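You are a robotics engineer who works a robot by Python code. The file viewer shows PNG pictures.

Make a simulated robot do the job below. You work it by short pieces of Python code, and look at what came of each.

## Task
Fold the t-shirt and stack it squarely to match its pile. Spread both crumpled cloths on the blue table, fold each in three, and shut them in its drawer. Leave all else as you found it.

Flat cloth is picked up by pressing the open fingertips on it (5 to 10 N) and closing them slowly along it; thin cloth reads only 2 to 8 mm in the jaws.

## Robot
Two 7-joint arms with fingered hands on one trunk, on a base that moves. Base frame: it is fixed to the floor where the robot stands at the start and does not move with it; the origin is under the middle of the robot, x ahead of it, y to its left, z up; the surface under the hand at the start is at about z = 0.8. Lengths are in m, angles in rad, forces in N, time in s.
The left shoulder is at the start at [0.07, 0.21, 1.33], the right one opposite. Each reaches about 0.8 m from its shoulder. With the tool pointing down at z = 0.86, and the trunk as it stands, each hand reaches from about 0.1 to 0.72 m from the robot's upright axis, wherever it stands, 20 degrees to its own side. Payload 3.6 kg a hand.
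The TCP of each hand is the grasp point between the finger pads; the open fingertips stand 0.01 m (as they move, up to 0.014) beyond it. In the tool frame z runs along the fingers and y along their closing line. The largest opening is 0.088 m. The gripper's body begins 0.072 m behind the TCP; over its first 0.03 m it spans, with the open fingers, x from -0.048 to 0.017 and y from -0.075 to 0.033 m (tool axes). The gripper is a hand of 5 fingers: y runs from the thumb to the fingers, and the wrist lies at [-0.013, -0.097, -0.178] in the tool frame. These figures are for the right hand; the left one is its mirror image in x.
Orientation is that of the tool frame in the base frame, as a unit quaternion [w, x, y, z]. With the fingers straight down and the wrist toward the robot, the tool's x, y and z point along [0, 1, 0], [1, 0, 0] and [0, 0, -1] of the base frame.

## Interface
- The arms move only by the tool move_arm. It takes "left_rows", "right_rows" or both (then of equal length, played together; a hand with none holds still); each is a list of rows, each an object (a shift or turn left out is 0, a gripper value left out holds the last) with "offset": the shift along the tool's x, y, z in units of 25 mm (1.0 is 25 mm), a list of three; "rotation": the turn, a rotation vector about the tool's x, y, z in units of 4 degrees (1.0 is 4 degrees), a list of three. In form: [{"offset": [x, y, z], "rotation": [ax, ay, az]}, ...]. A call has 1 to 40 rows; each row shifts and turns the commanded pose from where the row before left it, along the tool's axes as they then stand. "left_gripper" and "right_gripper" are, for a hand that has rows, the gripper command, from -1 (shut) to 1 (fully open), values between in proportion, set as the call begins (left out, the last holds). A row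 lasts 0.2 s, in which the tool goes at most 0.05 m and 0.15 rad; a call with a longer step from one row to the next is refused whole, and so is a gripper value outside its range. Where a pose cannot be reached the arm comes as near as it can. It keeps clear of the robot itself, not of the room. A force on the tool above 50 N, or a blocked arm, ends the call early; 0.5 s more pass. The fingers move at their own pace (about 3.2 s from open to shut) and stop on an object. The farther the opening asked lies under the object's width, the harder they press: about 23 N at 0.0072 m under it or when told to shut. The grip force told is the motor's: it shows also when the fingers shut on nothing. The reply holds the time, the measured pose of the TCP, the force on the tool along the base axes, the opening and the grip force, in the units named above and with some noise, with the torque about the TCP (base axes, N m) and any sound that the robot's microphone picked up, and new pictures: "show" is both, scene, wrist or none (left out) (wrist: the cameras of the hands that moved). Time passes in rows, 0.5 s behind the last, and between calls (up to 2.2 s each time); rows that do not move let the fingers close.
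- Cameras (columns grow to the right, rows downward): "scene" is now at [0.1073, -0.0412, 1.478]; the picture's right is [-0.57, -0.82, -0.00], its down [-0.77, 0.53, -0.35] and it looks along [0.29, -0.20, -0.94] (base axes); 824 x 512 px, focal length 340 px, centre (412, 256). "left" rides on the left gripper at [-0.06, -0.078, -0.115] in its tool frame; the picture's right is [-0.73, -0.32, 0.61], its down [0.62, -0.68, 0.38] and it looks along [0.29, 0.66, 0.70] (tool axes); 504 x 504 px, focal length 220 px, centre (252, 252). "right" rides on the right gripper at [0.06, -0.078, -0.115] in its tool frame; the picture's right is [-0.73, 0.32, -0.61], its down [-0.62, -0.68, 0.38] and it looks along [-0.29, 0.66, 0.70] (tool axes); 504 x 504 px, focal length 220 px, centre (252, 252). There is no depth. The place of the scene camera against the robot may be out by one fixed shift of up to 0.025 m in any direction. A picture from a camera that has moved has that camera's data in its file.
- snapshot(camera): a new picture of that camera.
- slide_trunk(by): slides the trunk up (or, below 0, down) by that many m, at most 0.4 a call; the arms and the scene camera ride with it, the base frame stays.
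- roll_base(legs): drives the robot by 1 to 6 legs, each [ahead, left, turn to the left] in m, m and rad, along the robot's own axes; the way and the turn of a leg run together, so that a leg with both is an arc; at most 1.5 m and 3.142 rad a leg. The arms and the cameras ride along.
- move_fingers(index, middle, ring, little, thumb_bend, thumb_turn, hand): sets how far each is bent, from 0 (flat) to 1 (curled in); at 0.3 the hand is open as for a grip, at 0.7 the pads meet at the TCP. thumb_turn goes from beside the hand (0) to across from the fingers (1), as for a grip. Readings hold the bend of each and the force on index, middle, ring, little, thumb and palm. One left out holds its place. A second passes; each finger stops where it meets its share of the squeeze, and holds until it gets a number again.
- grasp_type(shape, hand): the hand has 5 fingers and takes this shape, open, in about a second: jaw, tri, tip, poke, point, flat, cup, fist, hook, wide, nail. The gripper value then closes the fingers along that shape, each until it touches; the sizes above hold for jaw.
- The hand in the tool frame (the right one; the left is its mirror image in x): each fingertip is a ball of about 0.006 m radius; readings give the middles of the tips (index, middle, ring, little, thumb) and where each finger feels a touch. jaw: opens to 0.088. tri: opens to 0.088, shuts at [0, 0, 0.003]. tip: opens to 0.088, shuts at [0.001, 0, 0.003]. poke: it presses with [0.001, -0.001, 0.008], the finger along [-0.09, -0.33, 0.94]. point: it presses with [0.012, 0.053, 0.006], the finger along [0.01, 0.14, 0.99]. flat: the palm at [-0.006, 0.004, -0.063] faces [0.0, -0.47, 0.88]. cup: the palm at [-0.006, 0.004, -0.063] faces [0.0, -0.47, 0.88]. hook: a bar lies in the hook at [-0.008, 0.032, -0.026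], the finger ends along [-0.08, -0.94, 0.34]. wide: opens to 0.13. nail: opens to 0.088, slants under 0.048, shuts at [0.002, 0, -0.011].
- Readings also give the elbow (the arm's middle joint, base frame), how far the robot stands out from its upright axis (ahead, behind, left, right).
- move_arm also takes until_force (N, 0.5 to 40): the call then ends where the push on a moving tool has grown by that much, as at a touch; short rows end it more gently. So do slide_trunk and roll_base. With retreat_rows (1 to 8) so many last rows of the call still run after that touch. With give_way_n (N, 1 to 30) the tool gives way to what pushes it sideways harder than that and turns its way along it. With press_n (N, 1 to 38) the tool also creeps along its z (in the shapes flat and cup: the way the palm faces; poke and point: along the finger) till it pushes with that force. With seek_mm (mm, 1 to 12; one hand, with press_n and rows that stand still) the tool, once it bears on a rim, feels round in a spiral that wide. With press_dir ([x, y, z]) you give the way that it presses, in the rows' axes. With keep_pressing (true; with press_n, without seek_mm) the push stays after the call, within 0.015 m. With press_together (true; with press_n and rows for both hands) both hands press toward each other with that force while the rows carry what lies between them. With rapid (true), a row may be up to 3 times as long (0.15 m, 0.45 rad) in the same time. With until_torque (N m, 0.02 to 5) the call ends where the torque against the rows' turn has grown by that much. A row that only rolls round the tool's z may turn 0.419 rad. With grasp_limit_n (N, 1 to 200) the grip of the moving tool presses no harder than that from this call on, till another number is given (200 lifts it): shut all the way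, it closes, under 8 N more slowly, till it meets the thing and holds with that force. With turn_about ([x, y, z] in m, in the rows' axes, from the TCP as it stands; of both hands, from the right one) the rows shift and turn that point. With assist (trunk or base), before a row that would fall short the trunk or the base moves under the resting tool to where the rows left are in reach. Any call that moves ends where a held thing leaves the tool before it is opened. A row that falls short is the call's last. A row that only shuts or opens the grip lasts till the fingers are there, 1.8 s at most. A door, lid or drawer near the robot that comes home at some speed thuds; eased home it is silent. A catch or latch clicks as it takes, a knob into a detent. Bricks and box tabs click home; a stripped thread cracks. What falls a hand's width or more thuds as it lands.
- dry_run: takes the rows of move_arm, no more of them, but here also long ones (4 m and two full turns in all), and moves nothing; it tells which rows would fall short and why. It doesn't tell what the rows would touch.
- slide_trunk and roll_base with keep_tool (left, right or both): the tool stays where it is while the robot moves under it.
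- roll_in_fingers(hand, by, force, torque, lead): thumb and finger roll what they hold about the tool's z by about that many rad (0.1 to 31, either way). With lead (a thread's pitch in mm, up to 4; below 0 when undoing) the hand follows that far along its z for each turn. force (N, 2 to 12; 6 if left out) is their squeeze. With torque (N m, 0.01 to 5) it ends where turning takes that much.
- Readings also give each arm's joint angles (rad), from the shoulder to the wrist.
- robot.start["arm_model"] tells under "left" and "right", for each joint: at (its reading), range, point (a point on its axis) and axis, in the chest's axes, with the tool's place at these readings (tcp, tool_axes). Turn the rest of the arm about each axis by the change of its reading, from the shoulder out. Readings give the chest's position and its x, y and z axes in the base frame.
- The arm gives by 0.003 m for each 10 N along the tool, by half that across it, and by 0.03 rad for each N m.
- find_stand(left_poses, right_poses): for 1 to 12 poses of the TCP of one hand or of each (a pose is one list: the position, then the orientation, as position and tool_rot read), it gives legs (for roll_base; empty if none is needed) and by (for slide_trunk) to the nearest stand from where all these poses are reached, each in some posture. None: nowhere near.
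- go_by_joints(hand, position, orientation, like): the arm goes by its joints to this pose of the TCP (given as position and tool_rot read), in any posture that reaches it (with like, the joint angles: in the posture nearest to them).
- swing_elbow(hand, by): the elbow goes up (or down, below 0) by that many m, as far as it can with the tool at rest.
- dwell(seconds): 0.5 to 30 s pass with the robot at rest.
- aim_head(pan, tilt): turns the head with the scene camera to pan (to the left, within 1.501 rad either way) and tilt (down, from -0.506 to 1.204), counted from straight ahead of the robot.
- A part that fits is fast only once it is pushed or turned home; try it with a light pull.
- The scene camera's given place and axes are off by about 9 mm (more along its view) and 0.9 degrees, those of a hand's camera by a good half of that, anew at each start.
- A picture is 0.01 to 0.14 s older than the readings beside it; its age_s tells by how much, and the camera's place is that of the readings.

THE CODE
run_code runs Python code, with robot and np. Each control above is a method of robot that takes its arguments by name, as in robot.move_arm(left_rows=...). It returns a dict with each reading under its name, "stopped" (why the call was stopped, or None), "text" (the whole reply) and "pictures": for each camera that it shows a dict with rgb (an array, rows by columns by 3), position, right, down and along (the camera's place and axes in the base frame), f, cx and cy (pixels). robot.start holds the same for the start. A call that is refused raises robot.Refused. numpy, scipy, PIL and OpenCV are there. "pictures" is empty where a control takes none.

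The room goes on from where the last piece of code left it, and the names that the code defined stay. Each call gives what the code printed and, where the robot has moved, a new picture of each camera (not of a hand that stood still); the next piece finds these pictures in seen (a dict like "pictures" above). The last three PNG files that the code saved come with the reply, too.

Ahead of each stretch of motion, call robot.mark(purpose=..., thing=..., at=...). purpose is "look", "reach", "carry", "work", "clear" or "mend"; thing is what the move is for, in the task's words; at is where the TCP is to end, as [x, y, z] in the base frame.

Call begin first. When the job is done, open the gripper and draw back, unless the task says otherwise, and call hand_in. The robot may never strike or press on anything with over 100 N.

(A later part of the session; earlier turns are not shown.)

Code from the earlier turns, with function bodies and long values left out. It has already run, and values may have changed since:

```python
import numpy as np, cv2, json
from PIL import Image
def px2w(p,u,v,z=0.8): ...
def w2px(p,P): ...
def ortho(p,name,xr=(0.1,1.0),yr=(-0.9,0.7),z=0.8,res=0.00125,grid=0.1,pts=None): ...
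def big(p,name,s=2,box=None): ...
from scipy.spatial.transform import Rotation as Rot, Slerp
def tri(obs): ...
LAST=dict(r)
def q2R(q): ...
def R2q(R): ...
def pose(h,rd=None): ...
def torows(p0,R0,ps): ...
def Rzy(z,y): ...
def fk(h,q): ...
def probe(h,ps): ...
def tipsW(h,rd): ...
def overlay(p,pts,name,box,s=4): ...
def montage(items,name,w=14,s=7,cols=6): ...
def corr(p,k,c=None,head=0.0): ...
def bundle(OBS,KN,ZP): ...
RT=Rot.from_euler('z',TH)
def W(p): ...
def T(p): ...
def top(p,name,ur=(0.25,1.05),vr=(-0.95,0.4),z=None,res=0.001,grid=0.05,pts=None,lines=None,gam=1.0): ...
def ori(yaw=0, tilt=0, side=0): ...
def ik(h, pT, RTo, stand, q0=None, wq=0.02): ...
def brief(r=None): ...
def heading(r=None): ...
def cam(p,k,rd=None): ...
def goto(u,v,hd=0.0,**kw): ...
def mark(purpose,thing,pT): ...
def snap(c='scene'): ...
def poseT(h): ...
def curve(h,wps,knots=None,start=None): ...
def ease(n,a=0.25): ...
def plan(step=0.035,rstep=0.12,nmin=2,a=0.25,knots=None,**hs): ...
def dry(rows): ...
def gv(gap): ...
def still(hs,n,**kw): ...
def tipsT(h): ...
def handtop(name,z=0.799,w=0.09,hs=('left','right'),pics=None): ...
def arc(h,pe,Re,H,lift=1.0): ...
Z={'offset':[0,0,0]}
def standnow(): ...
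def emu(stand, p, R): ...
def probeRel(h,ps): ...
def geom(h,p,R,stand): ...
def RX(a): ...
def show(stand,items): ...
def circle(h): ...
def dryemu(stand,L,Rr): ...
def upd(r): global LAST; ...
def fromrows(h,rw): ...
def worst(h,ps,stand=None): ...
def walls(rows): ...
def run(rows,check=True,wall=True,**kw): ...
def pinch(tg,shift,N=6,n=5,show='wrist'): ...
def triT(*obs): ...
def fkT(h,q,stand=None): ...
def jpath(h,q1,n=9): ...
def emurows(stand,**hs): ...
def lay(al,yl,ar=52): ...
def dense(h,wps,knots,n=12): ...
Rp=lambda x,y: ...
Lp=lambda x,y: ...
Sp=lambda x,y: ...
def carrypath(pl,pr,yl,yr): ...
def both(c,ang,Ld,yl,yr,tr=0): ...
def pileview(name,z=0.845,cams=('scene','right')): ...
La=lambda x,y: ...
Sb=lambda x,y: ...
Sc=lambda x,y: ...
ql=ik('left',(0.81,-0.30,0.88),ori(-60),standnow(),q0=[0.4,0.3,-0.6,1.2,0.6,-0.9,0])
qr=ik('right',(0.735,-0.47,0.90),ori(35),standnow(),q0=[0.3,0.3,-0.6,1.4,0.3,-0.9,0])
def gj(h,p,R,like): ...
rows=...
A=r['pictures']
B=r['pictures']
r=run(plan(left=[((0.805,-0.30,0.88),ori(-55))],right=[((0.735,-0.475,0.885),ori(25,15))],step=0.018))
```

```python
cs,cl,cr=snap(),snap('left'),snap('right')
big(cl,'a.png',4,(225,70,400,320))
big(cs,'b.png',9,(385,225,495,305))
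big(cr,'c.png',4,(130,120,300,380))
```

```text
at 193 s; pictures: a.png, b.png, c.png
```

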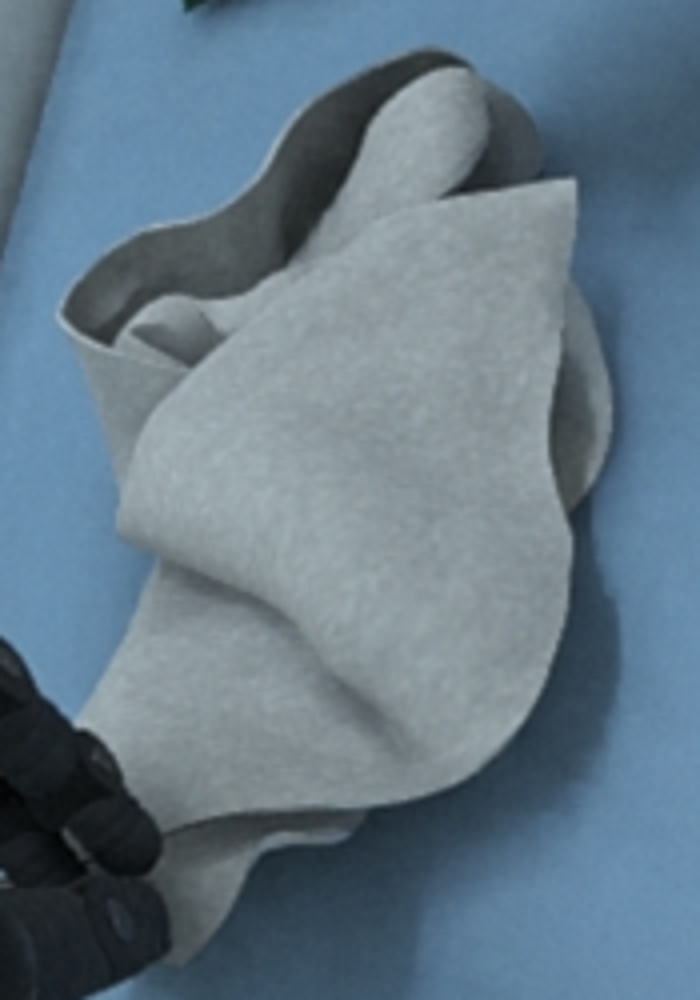

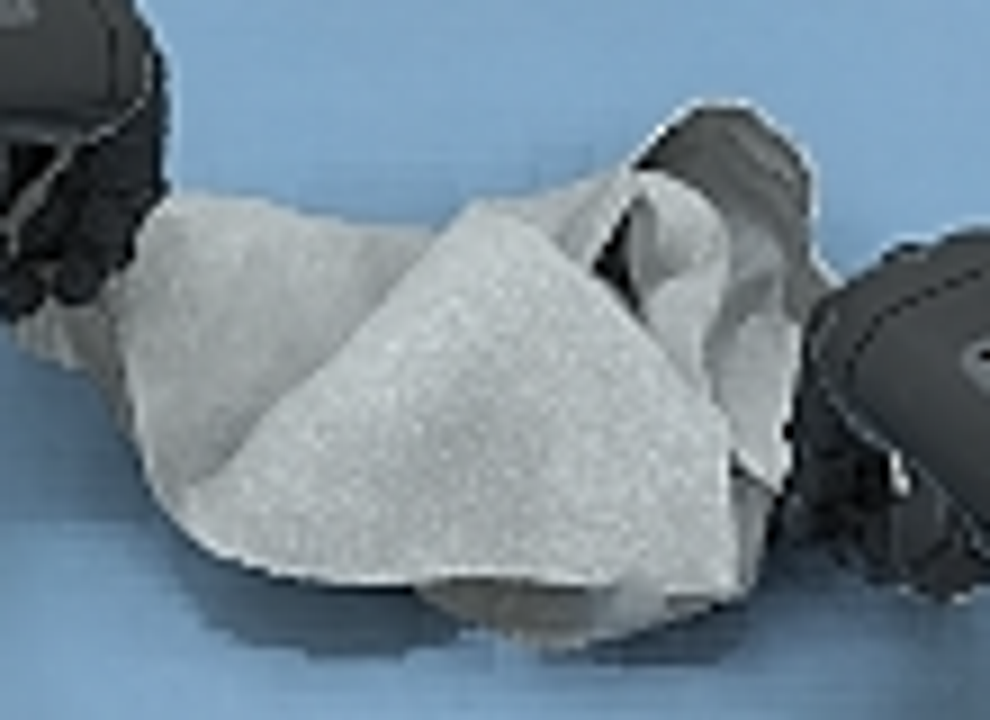

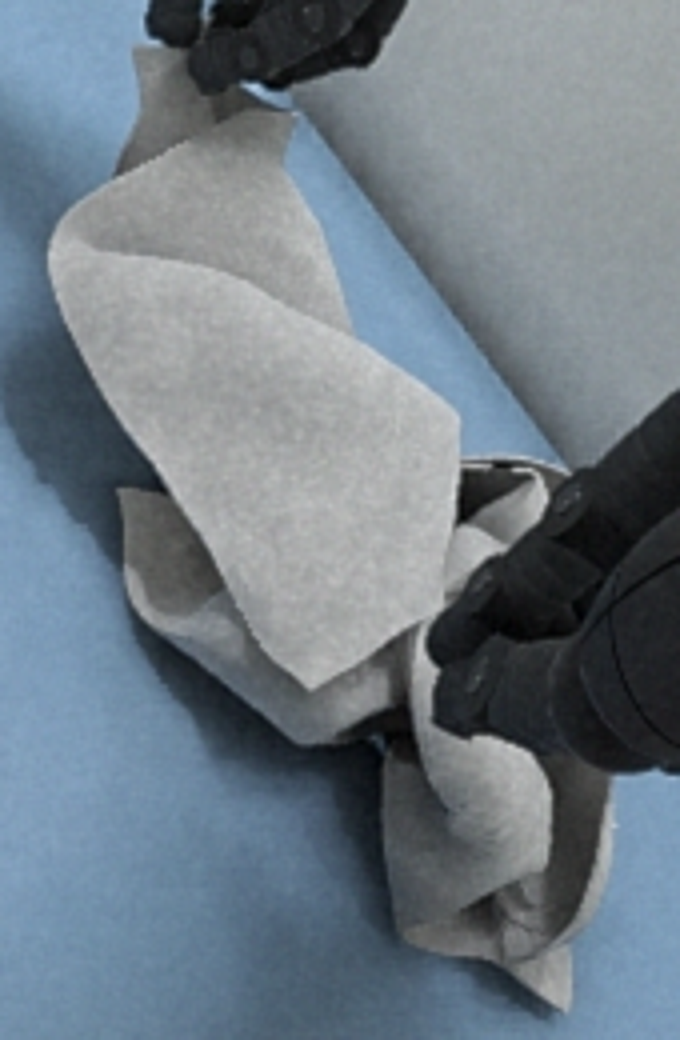

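```python
Lp=lambda x,y:(cl,225+x/4,70+y/4);Sp=lambda x,y:(cs,385+x/9,225+y/9);Rp=lambda x,y:(cr,130+x/4,120+y/4)
print('B',triT(Lp(577,180),Sp(738,595),Rp(310,690)))
print('B right edge bend',triT(Lp(405,212),Sp(727,410),Rp(442,603)))
print('B far',triT(Lp(118,525),Sp(480,205),Rp(460,420)))
print('left bend',triT(Lp(490,760),Sp(165,500),Rp(50,255)))
print('D',triT(Sp(415,592),Rp(118,490)))
print('lobe low',triT(Sp(745,598),Rp(305,742)))
print(LAST['left_finger_gap'],LAST['left_fingertips'])
```

```text
B (array([ 0.745, -0.46 ,  0.838]), [[-0.5, -0.9], [-0.6, -0.2], [-0.5, 1.3]])
B right edge bend (array([ 0.78 , -0.46 ,  0.853]), [[-6.2, -1.6], [-0.4, 2.1], [-1.2, 0.5]])
B far (array([ 0.856, -0.41 ,  0.841]), [[-2.7, -2.4], [0.7, -0.8], [-4.6, 0.3]])
left bend (array([ 0.768, -0.334,  0.833]), [[-5.2, 3.1], [1.6, 2.8], [2.0, -3.1]])
D (array([ 0.763, -0.39 ,  0.807]), [[-0.1, 0.2], [0.6, -0.0]])
lobe low (array([ 0.755, -0.467,  0.818]), [[0.2, -0.1], [-0.5, -0.1]])
0.0045 [[-0.0047, 0.0072, 0.0027], [0.0086, 0.0068, 0.0019], [0.024, 0.0026, 0.0004], [0.0359, 0.0047, -0.01], [-0.0013, -0.0044, 0.0007]]
at 193 s; pictures: none, as the robot has not moved
```

```python
mark('mend','grey cloth second corner',[0.764,-0.437,0.847])
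dB=np.array([0.643,0.766,0]);tB=np.array([0.764,-0.437,0.847])
rows=plan(right=[(tB-0.04*dB+[0,0,0.025],ori(45,28)),(tB-0.028*dB,ori(50,32)),(tB,ori(50,32))],step=0.008,rstep=0.08,knots=[0.45,0.72,1])
r=run(rows,right_gripper=gv(0.05),show='wrist');A=r['pictures']['right']
Image.fromarray(np.hstack([A['rgb'],snap('left')['rgb']])).resize((1512,756),Image.BICUBIC).save('a.png')
```

```text
dry n=22: every row is in reach
   right {'elbow': (-0.78, -0.32), 'v': (np.float64(-0.662), np.float64(-0.385)), 'umax': np.float64(0.833), 'bodyz': np.float64(0.875)}
t=198.4 stopped=None
 left T=[ 0.8058 -0.2992  0.8775] z=[ 0.  0. -1.] y=[ 0.57 -0.82  0.  ] F=[-0.5, 0.2, -0.9] gap=0.0045 gf=10.0 ff=[0.0, 0.0, 0.0, 0.0, 0.1, 0.0] elbowT=[ 0.5  -0.07  1.06] q=[0.585, 0.255, -0.693, 1.316, 0.815, -1.056, -0.464]
 right T=[ 0.7637 -0.4373  0.8467] z=[ 0.34  0.41 -0.85] y=[0.54 0.65 0.53] F=[0.6, -0.1, 1.2] gap=0.0488 gf=0.0 ff=[0.0, 0.1, 0.1, 0.1, 0.1, 0.0] elbowT=[ 0.41 -0.7   1.04] q=[0.258, 0.576, -0.712, 1.436, 1.855, -0.361, -1.346]
 chestT=[ 0.252 -0.34   1.298] head=0.003 odo=[0.2736, -0.3181, 0.085]
 EXTRA: right joints allow a turn about the tool's z of: [0.175, -4.712] | stops so far: 2
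at 198 s; pictures: scene, right, a.png
```

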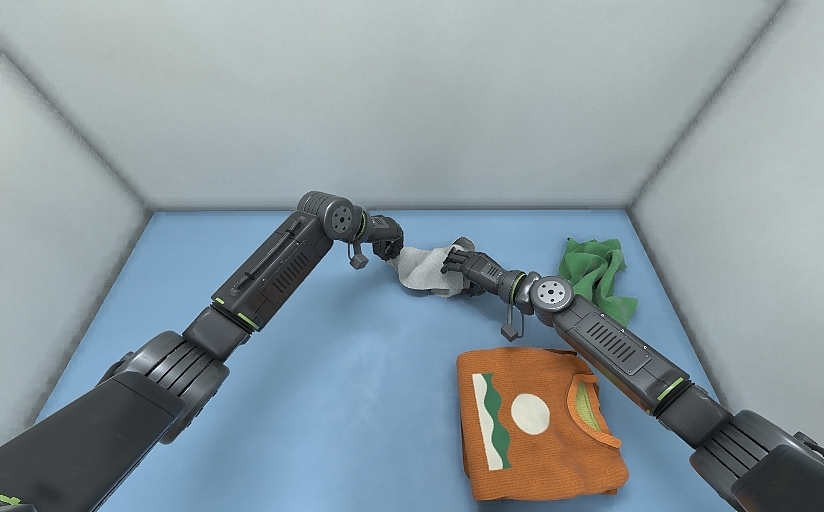

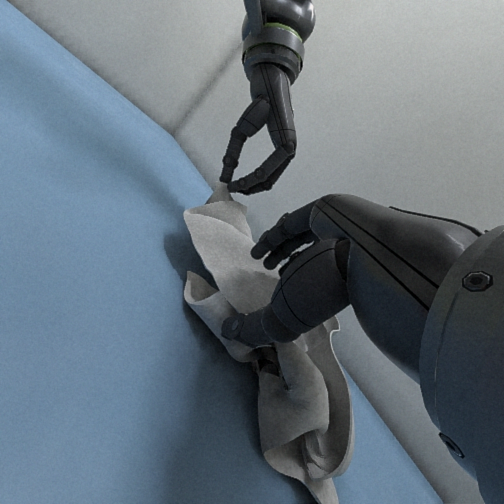

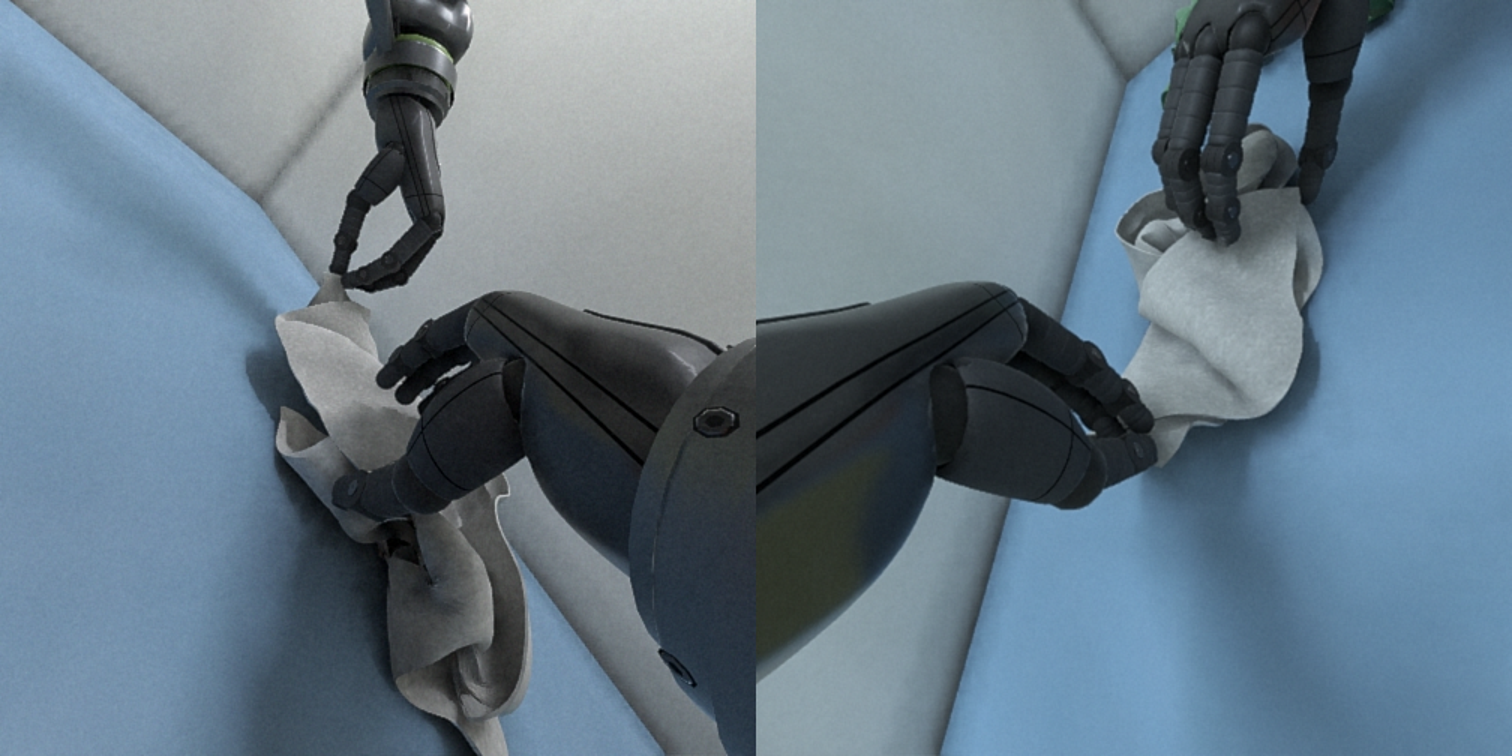

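```python
r=run({'right_rows':[Z]*10},check=False,right_gripper=-1,show='wrist');A=r['pictures']['right'];AL=snap('left')
print(r['right_fingertips'])
mark('carry','grey cloth',[0.7,-0.1,1.1])
r=run(plan(left=[((0.795,-0.27,0.93),ori(-45))],right=[((0.762,-0.45,0.925),ori(40,28))],step=0.018))
Image.fromarray(np.hstack([A['rgb'],AL['rgb']])).save('a.png')
```

```text
right {'elbow': (-0.74, -0.39), 'v': (np.float64(-0.641), np.float64(-0.385)), 'umax': np.float64(0.833), 'bodyz': np.float64(0.875)}
t=202.7 stopped=None
 left T=[ 0.8058 -0.2992  0.8776] z=[ 0.  0. -1.] y=[ 0.57 -0.82  0.  ] F=[-0.5, 0.2, -0.8] gap=0.0045 gf=10.0 ff=[0.1, 0.0, 0.0, 0.0, 0.0, 0.0] elbowT=[ 0.5  -0.07  1.06] q=[0.585, 0.255, -0.693, 1.316, 0.815, -1.056, -0.464]
 right T=[ 0.7639 -0.4367  0.8468] z=[ 0.34  0.41 -0.85] y=[0.54 0.65 0.53] F=[0.6, 0.0, 1.5] gap=0.0000 gf=10.2 ff=[0.1, 0.0, 0.0, 0.1, 0.1, 0.0] elbowT=[ 0.41 -0.7   1.04] q=[0.26, 0.576, -0.714, 1.436, 1.854, -0.36, -1.344]
 chestT=[ 0.252 -0.34   1.298] head=0.003 odo=[0.2736, -0.3181, 0.085]
 EXTRA: right joints allow a turn about the tool's z of: [0.175, -4.712] | stops so far: 2
[[0.0053, 0.0041, 0.0045], [-0.0101, 0.0034, 0.0055], [-0.0227, -0.0011, 0.0002], [-0.0358, 0.0005, -0.0107], [-0.0003, -0.0043, 0.004]]
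dry n=6: every row is in reach
   left {'elbow': (-0.35, 0.03), 'v': (np.float64(-0.357), np.float64(-0.132)), 'umax': np.float64(0.879), 'bodyz': np.float64(0.962)}
   right {'elbow': (-0.78, -0.34), 'v': (np.float64(-0.64), np.float64(-0.386)), 'umax': np.float64(0.834), 'bodyz': np.float64(0.882)}
t=204.4 stopped=None
 left T=[ 0.7949 -0.2704  0.9301] z=[-0.01  0.   -1.  ] y=[ 0.71 -0.71 -0.01] F=[-0.6, 0.3, -0.6] gap=0.0045 gf=9.9 ff=[0.0, 0.0, 0.1, 0.0, 0.0, 0.1] elbowT=[ 0.49 -0.04  1.06] q=[0.541, 0.346, -0.628, 1.587, 0.702, -1.199, -0.178]
 right T=[ 0.7622 -0.4498  0.9248] z=[ 0.35  0.3  -0.88] y=[0.68 0.57 0.47] F=[0.5, 0.5, 0.8] gap=0.0000 gf=10.2 ff=[0.0, 0.1, 0.2, 0.0, 0.1, 0.0] elbowT=[ 0.39 -0.72  1.05] q=[0.192, 0.654, -0.592, 1.824, 0.799, -0.469, -0.166]
 chestT=[ 0.252 -0.34   1.298] head=0.003 odo=[0.2736, -0.3181, 0.085]
 EXTRA: left joints allow a turn about the tool's z of: [1.396, -0.698] | right joints allow a turn about the tool's z of: [0.873, -4.538] | stops so far: 2
at 205 s; pictures: scene, right, left, a.png
```

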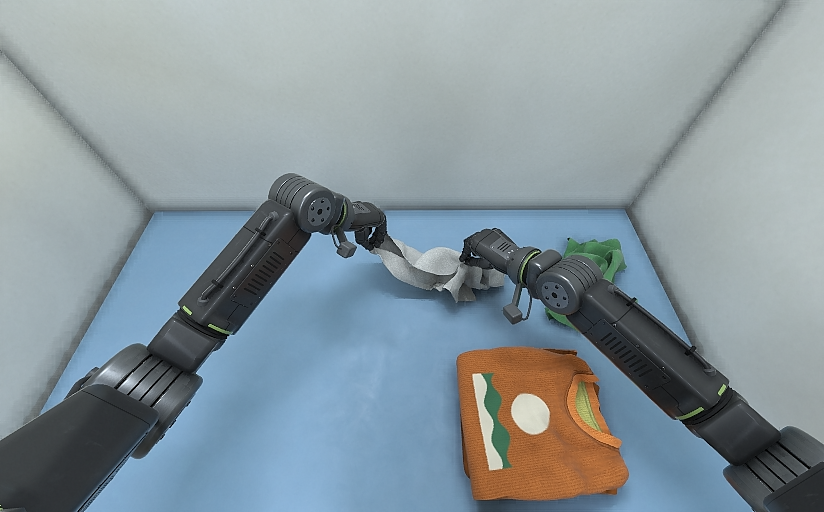

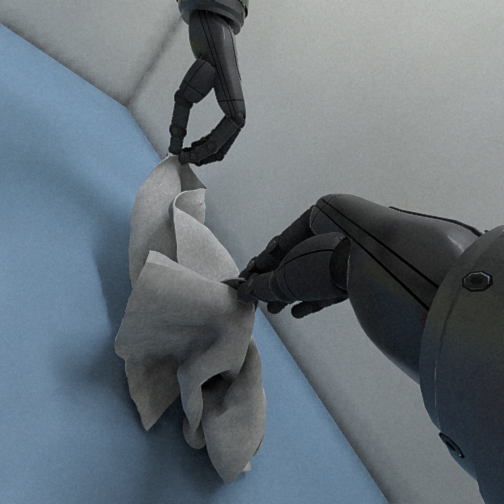

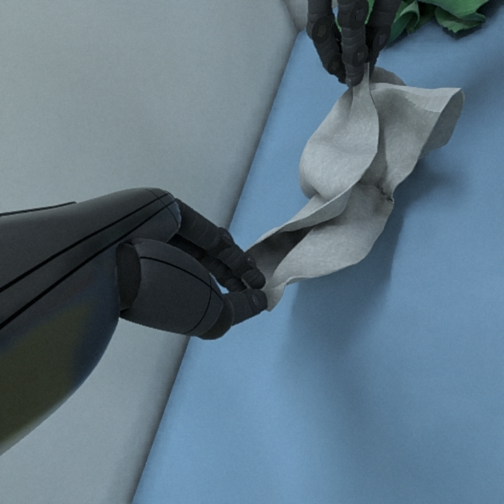

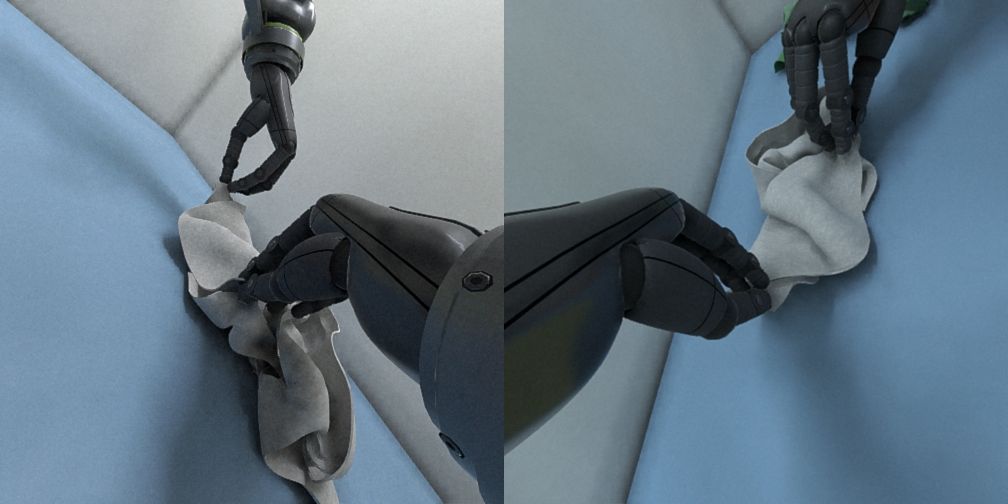

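```python
cs,cl,cr=snap(),snap('left'),snap('right')
big(cl,'a.png',4,(225,50,480,320))
big(cs,'b.png',8,(360,220,515,315))
big(cr,'c.png',3.2,(100,140,300,490))
```

```text
at 205 s; pictures: a.png, b.png, c.png
```

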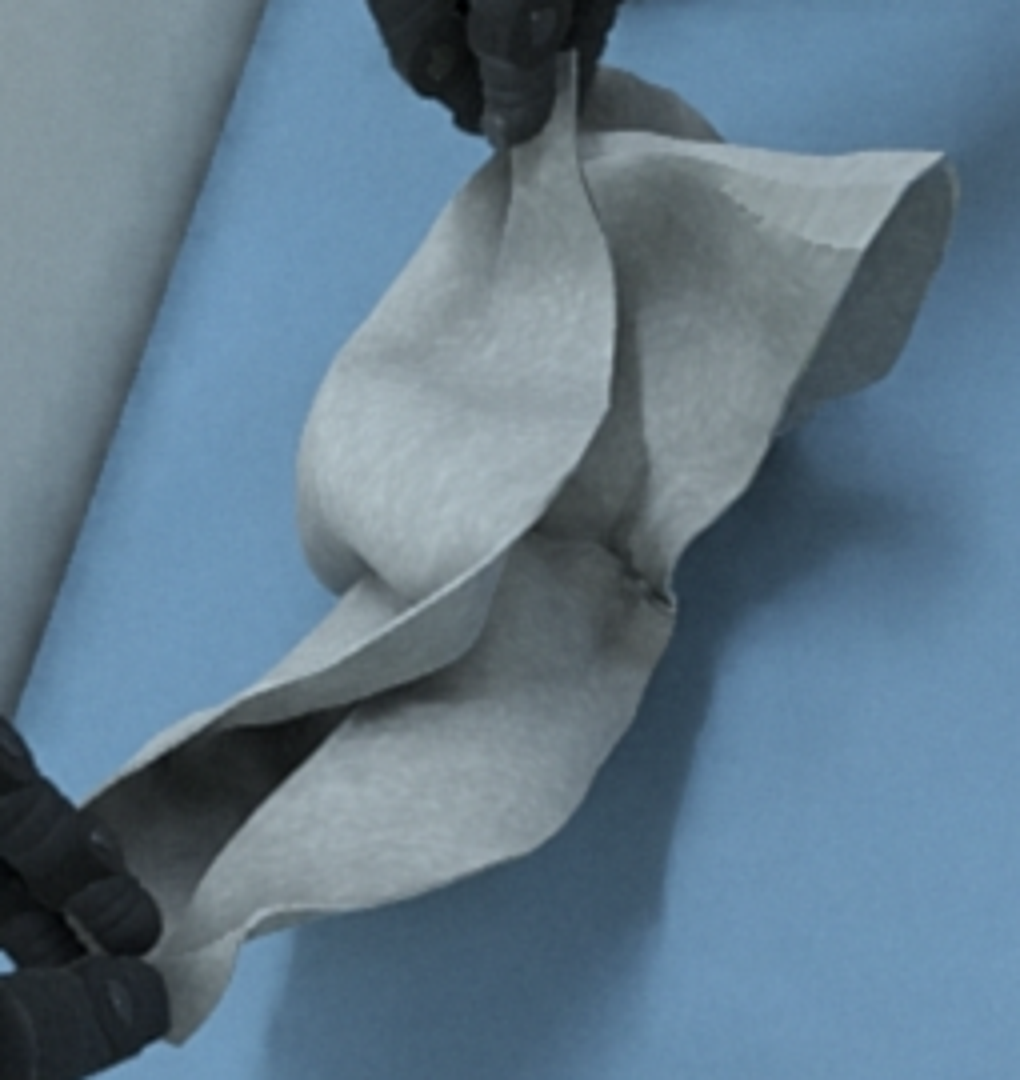

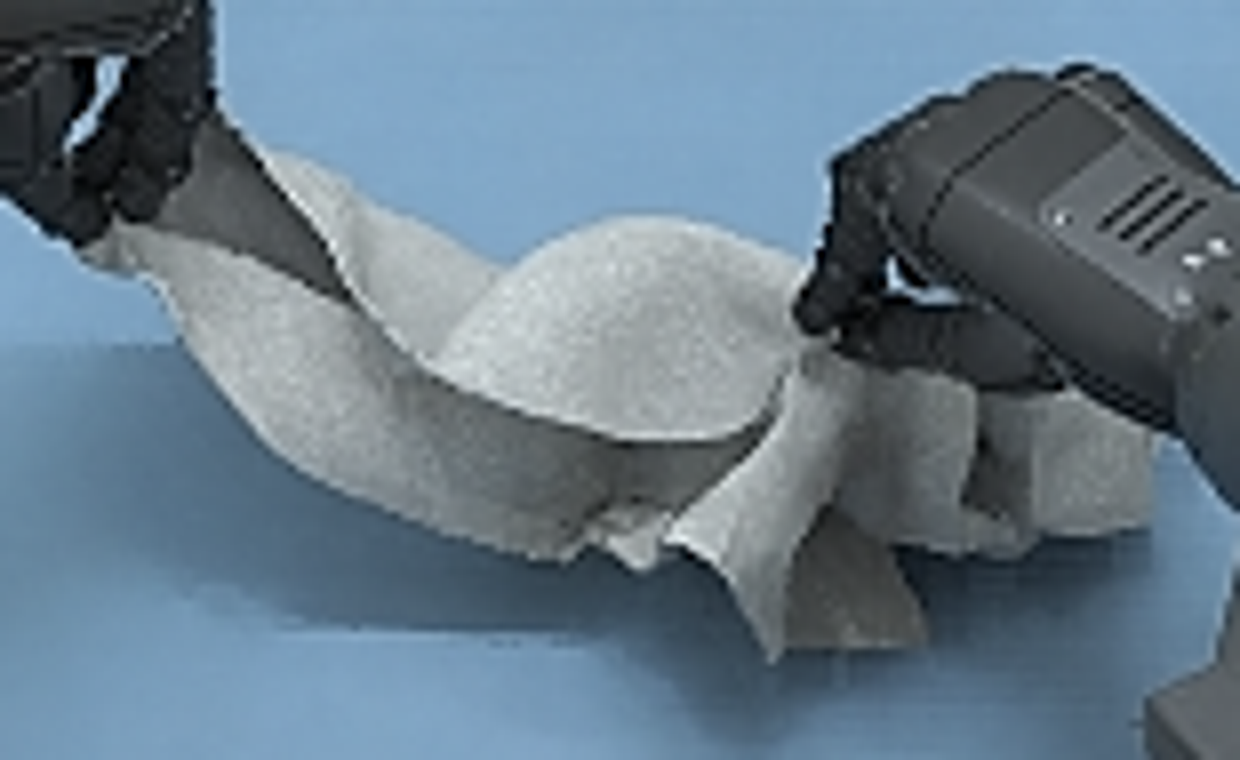

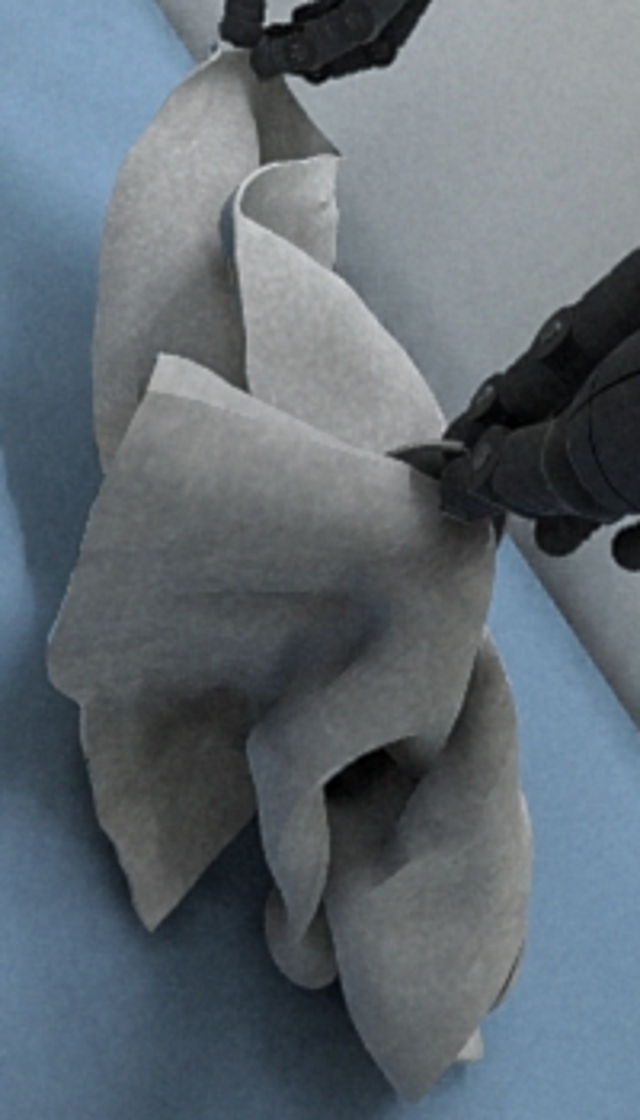

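```python
mark('mend','grey cloth, two layers caught',[0.78,-0.15,1.2])
rows=plan(left=[((0.79,-0.23,1.0),ori(-40,10)),((0.78,-0.14,1.21),ori(-25,45))],right=[((0.74,-0.465,0.95),ori(42,32)),((0.70,-0.40,0.98),ori(50,45))],step=0.03,rstep=0.12,knots=[0.3,1])
for k in rows: rows[k]=[Z]*3+rows[k]
r=run(rows,right_gripper=gv(0.05))
cs,cl,cr=snap(),snap('left'),snap('right')
big(cs,'b.png',4,(220,130,480,340))
```

```text
dry n=18: every row is in reach
   left {'elbow': (-0.36, 0.17), 'v': (np.float64(-0.327), np.float64(0.014)), 'umax': np.float64(0.871), 'bodyz': np.float64(1.01)}
   right {'elbow': (-0.81, -0.32), 'v': (np.float64(-0.657), np.float64(-0.355)), 'umax': np.float64(0.834), 'bodyz': np.float64(0.961)}
t=209.5 stopped=None
 left T=[ 0.7799 -0.1385  1.2096] z=[ 0.64 -0.3  -0.71] y=[ 0.64 -0.3   0.71] F=[1.4, 1.1, -0.8] gap=0.0043 gf=9.8 ff=[0.0, 0.0, 0.0, 0.1, 0.0, 0.0] elbowT=[0.42 0.05 1.07] q=[0.29, 0.616, 0.012, 2.283, 0.775, -0.965, 0.113]
 right T=[ 0.7001 -0.3994  0.9795] z=[ 0.46  0.54 -0.71] y=[0.45 0.54 0.71] F=[0.8, 0.0, 1.1] gap=0.0504 gf=0.0 ff=[0.2, 0.0, 0.0, 0.0, 0.1, 0.0] elbowT=[ 0.38 -0.76  1.08] q=[0.168, 0.824, -0.782, 2.011, 1.011, -0.073, -0.337]
 chestT=[ 0.251 -0.339  1.297] head=0.003 odo=[0.2736, -0.3181, 0.085]
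 EXTRA: left joints allow a turn about the tool's z of: [4.189, -0.698] | right joints allow a turn about the tool's z of: [0.873, 0.0] | stops so far: 2
at 211 s; pictures: scene, right, left, b.png
```

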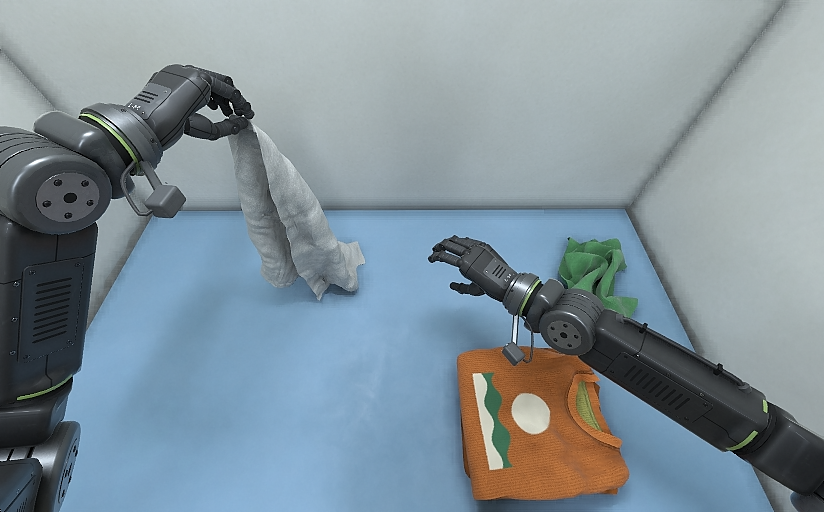

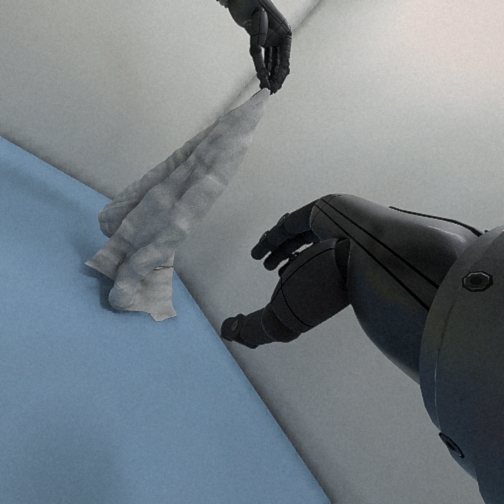

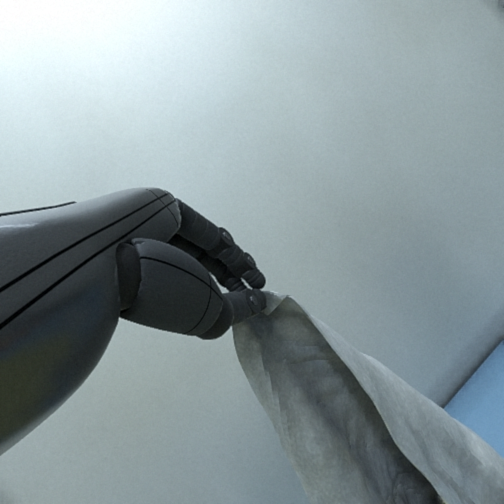

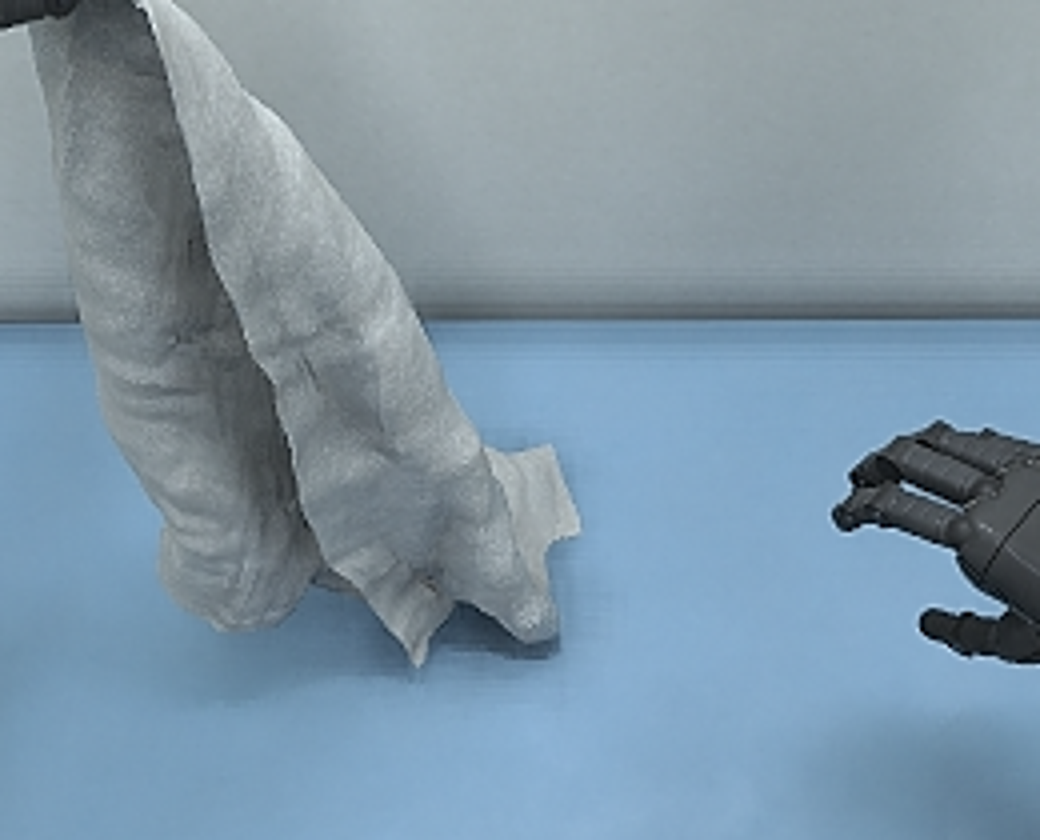

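```python
big(cr,'c.png',5,(70,130,250,335))
Sp=lambda x,y:(cs,220+x/4,130+y/4)
Xb=triT(Sp(418,667),(cr,84,263.5));print('B',Xb,np.linalg.norm(Xb[0]-poseT('left')[0]))
print('C?',triT(Sp(580,533),(cr,159,321)),triT(Sp(553,446),(cr,176,316)))
print('kink',triT(Sp(325,560),(cr,113,237)))
print('lobe',triT(Sp(535,640),(cr,112,303)))
print('left lobe',triT(Sp(225,630),(cr,103,232)))
```

```text
B (array([ 0.736, -0.165,  0.827]), [[-0.7, 2.6], [4.8, 0.4]]) 0.3860205791555596
C? (array([ 0.84 , -0.242,  0.806]), [[0.5, -0.7], [-1.2, -0.2]]) (array([ 0.902, -0.219,  0.803]), [[-0.5, 0.8], [1.2, 0.2]])
kink (array([ 0.774, -0.118,  0.863]), [[-1.6, 4.9], [7.4, 1.1]])
lobe (array([ 0.765, -0.222,  0.811]), [[-0.1, 0.2], [0.3, 0.0]])
left lobe (array([ 0.766, -0.066,  0.838]), [[1.1, -2.8], [-4.1, -0.8]])
at 211 s; pictures: c.png
```

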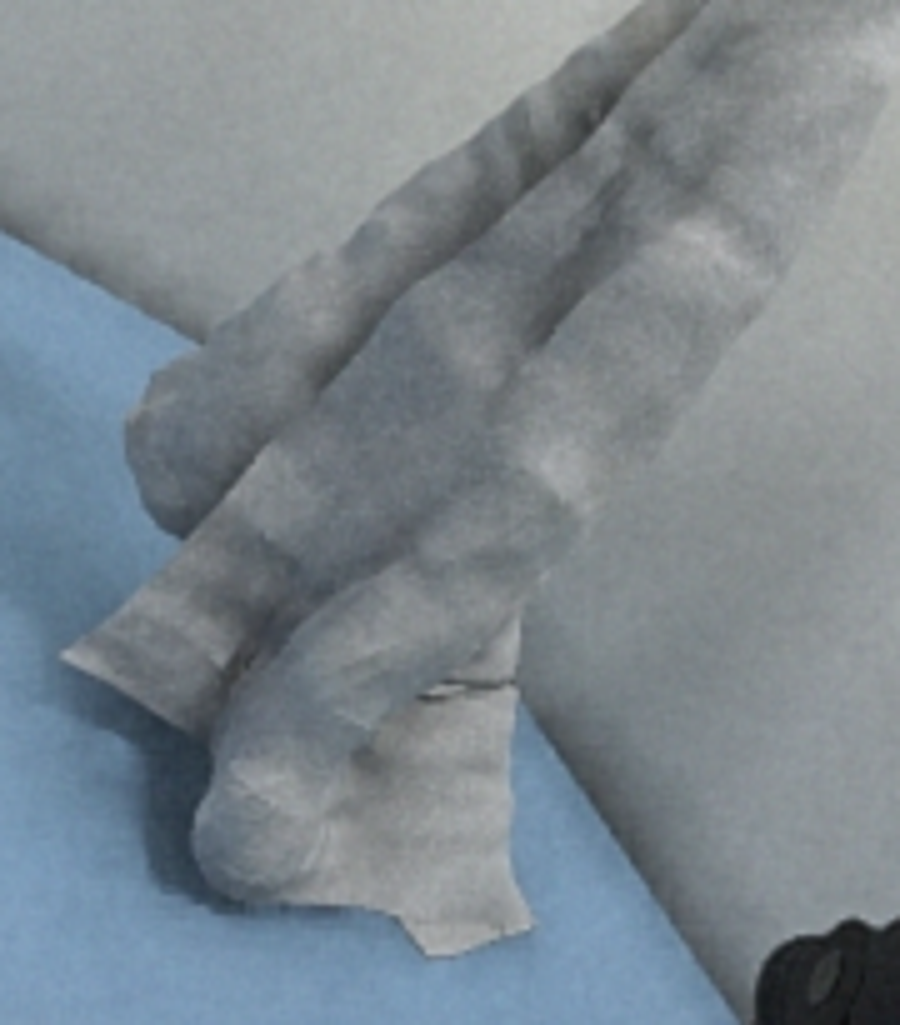

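```python
robot.dwell(seconds=1.0)
cs,cr=snap(),snap('right')
big(cs,'b.png',6,(240,200,380,315))
big(cr,'c.png',6,(70,190,200,335))
```

```text
at 215 s; pictures: scene, b.png, c.png
```

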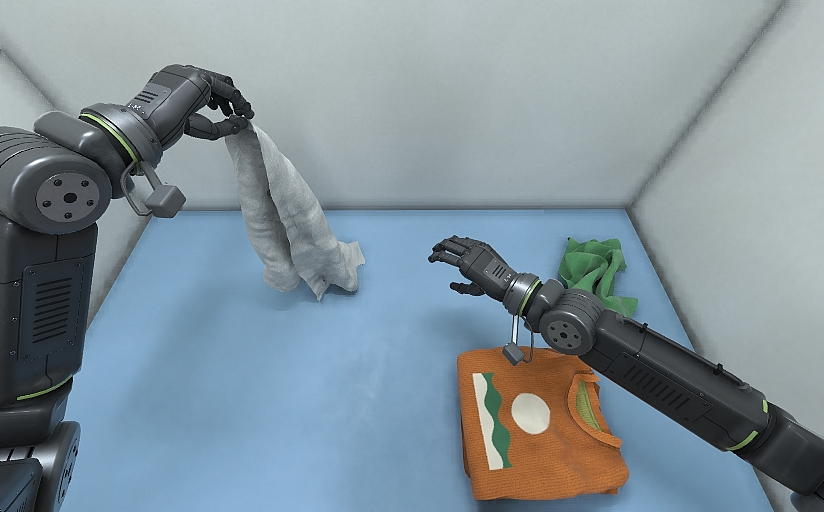

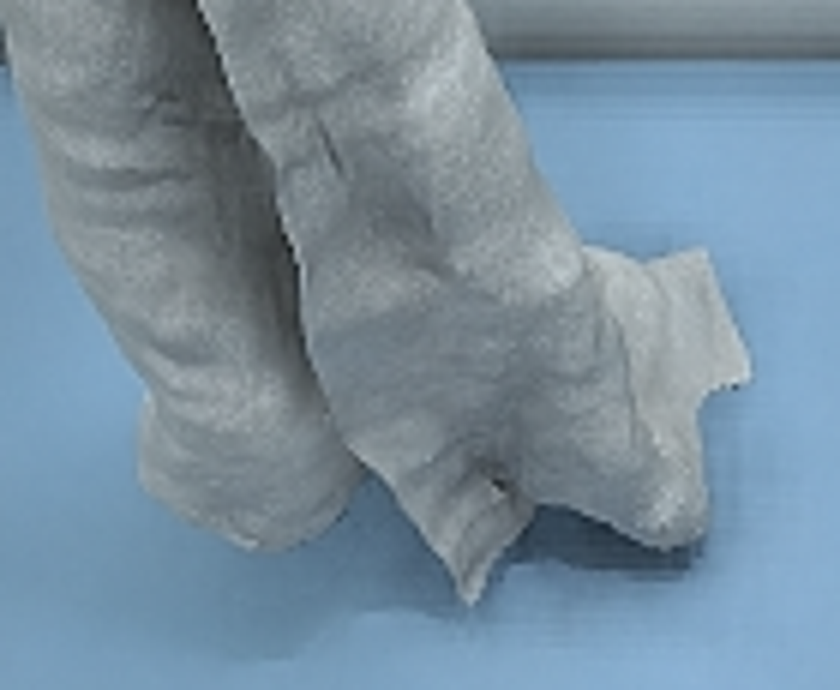

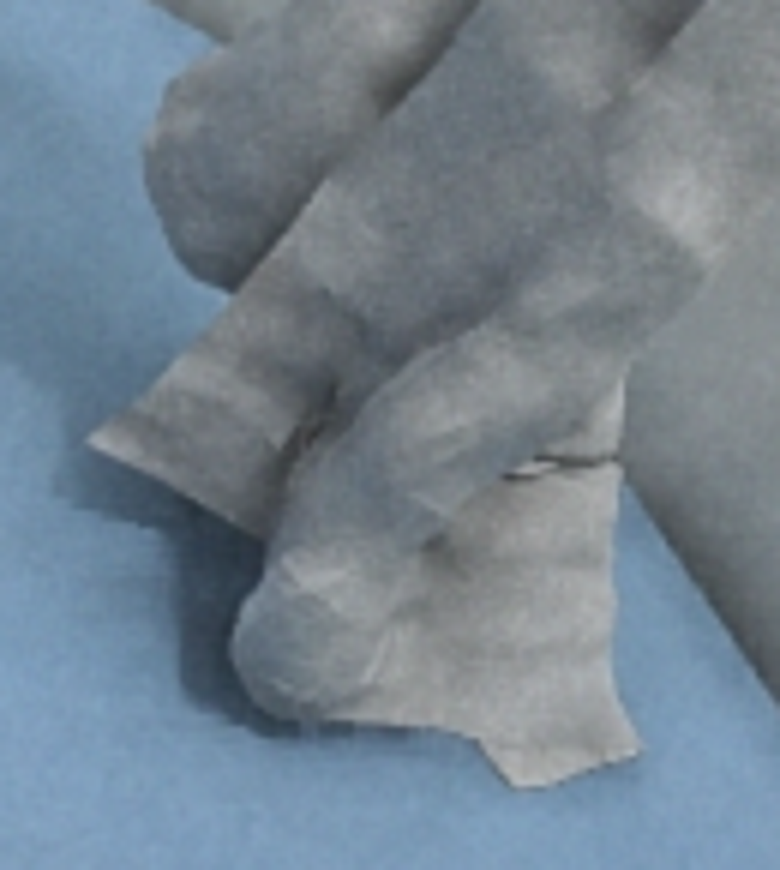

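```python
Sp=lambda x,y:(cs,240+x/6,200+y/6);Rp=lambda x,y:(cr,70+x/6,190+y/6)
Xb=triT(Sp(470,605),Rp(86,441));print('B',Xb,np.linalg.norm(Xb[0]-poseT('left')[0]))
print('right edge pt',triT(Sp(535,505),Rp(265,540)))
print('crease',triT(Sp(500,487),Rp(300,445)))
print('left edge pt',triT(Sp(385,480),Rp(235,295)),triT(Sp(345,440),Rp(330,180)))
print('lobe',triT(Sp(670,540),Rp(260,700)))
```

```text
B (array([ 0.738, -0.151,  0.818]), [[0.0, -0.1], [-0.3, -0.0]]) 0.3940320700198158
right edge pt (array([ 0.781, -0.168,  0.814]), [[0.2, -0.4], [-0.7, -0.1]])
crease (array([ 0.773, -0.162,  0.84 ]), [[0.3, -0.7], [-1.2, -0.2]])
left edge pt (array([ 0.76 , -0.127,  0.858]), [[-0.6, 1.9], [2.9, 0.5]]) (array([ 0.755, -0.126,  0.897]), [[-0.0, 0.1], [0.2, 0.0]])
lobe (array([ 0.773, -0.216,  0.801]), [[0.3, -0.7], [-1.4, -0.1]])
at 215 s; pictures: none, as the robot has not moved
```

```python
def RY(a): return Rot.from_euler('y',-a,degrees=True)   # a>0: fingertips toward +u
RB=RY(38)*ori(78)
tB=np.array([0.757,-0.148,0.831])
mark('reach','grey cloth second corner',tB)
rows=plan(right=[((0.685,-0.20,0.885),RY(38)*ori(70)),(tB+[-0.045,0.0,0.012],RB),(tB,RB)],step=0.03,rstep=0.12,a=0.35,knots=[0.55,0.78,1])
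r=run(rows,right_gripper=gv(0.042),show='wrist')
big(snap(),'b.png',6,(240,200,420,345))
```

```text
dry n=19: every row is in reach
   right {'elbow': (-0.79, -0.25), 'v': (np.float64(-0.608), np.float64(-0.085)), 'umax': np.float64(0.804), 'bodyz': np.float64(0.851)}
t=219.8 stopped=None
 left T=[ 0.7801 -0.1372  1.2091] z=[ 0.64 -0.3  -0.71] y=[ 0.64 -0.3   0.71] F=[1.1, 1.3, -0.6] gap=0.0043 gf=9.5 ff=[0.0, 0.1, 0.1, 0.0, 0.0, 0.1] elbowT=[0.42 0.05 1.07] q=[0.286, 0.614, 0.012, 2.285, 0.771, -0.965, 0.113]
 right T=[ 0.7567 -0.1473  0.8312] z=[ 0.62  0.   -0.79] y=[0.16 0.98 0.13] F=[0.5, 0.0, 0.0] gap=0.0418 gf=0.1 ff=[0.0, 0.0, 0.0, 0.0, 0.1, 0.0] elbowT=[ 0.5  -0.49  1.05] q=[0.595, -0.113, -1.26, 1.019, -0.059, -0.461, -0.086]
 chestT=[ 0.251 -0.338  1.298] head=0.003 odo=[0.2736, -0.3181, 0.085]
 EXTRA: right joints allow a turn about the tool's z of: [0.0, -1.047] | stops so far: 2
at 220 s; pictures: scene, right, b.png
```

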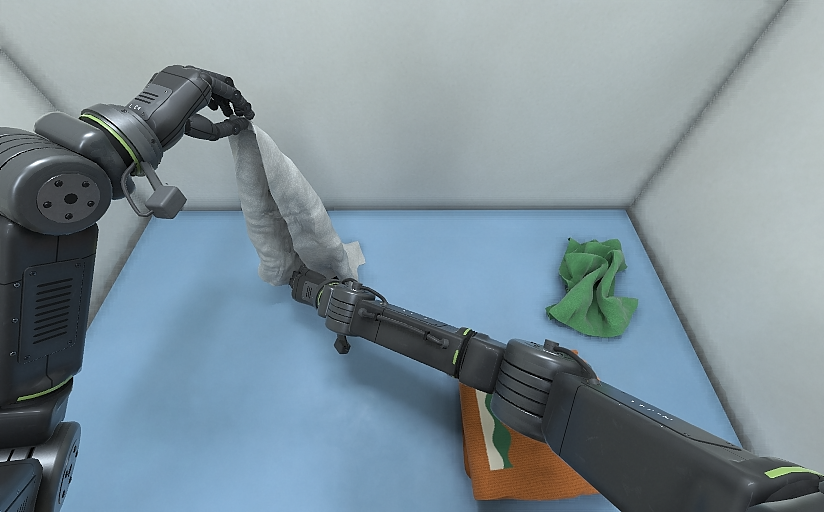

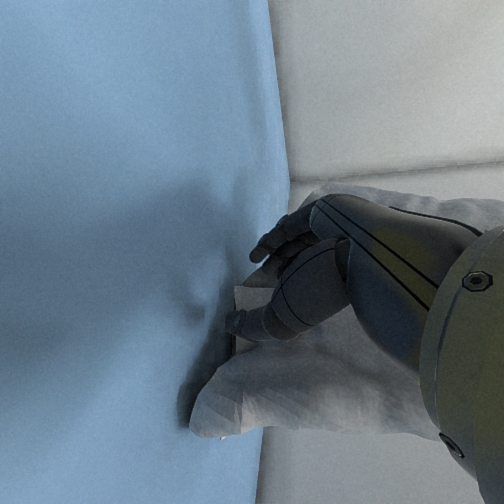

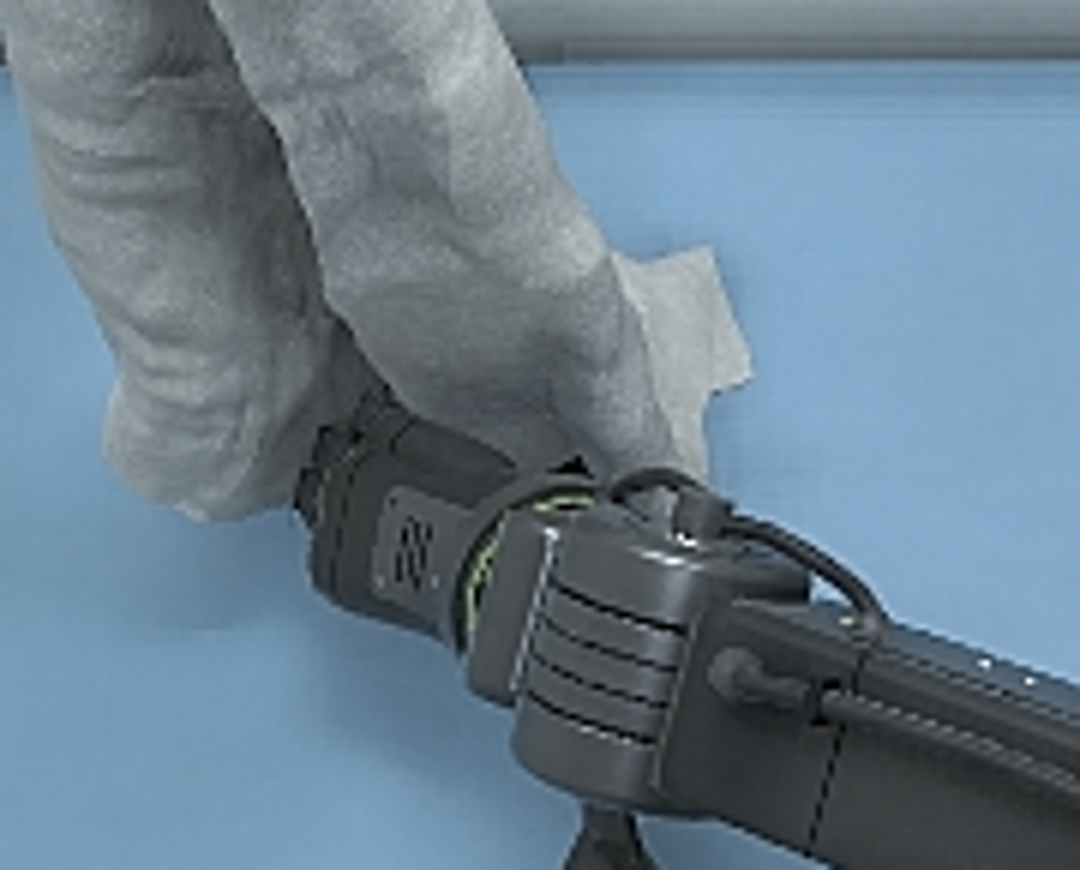

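```python
cr=cam(r['pictures']['right'],'R')
print(w2px(cr,W([[0.738,-0.151,0.818],[0.76,-0.127,0.858],[0.781,-0.168,0.814],poseT('right')[0]]))[0].round(1))
big(cr,'c.png',5,(170,210,340,400))
```

```text
[[220.8 274.8]
 [291.4 263.1]
 [230.4 325.5]
 [249.4 284.9]]
at 220 s; pictures: c.png
```

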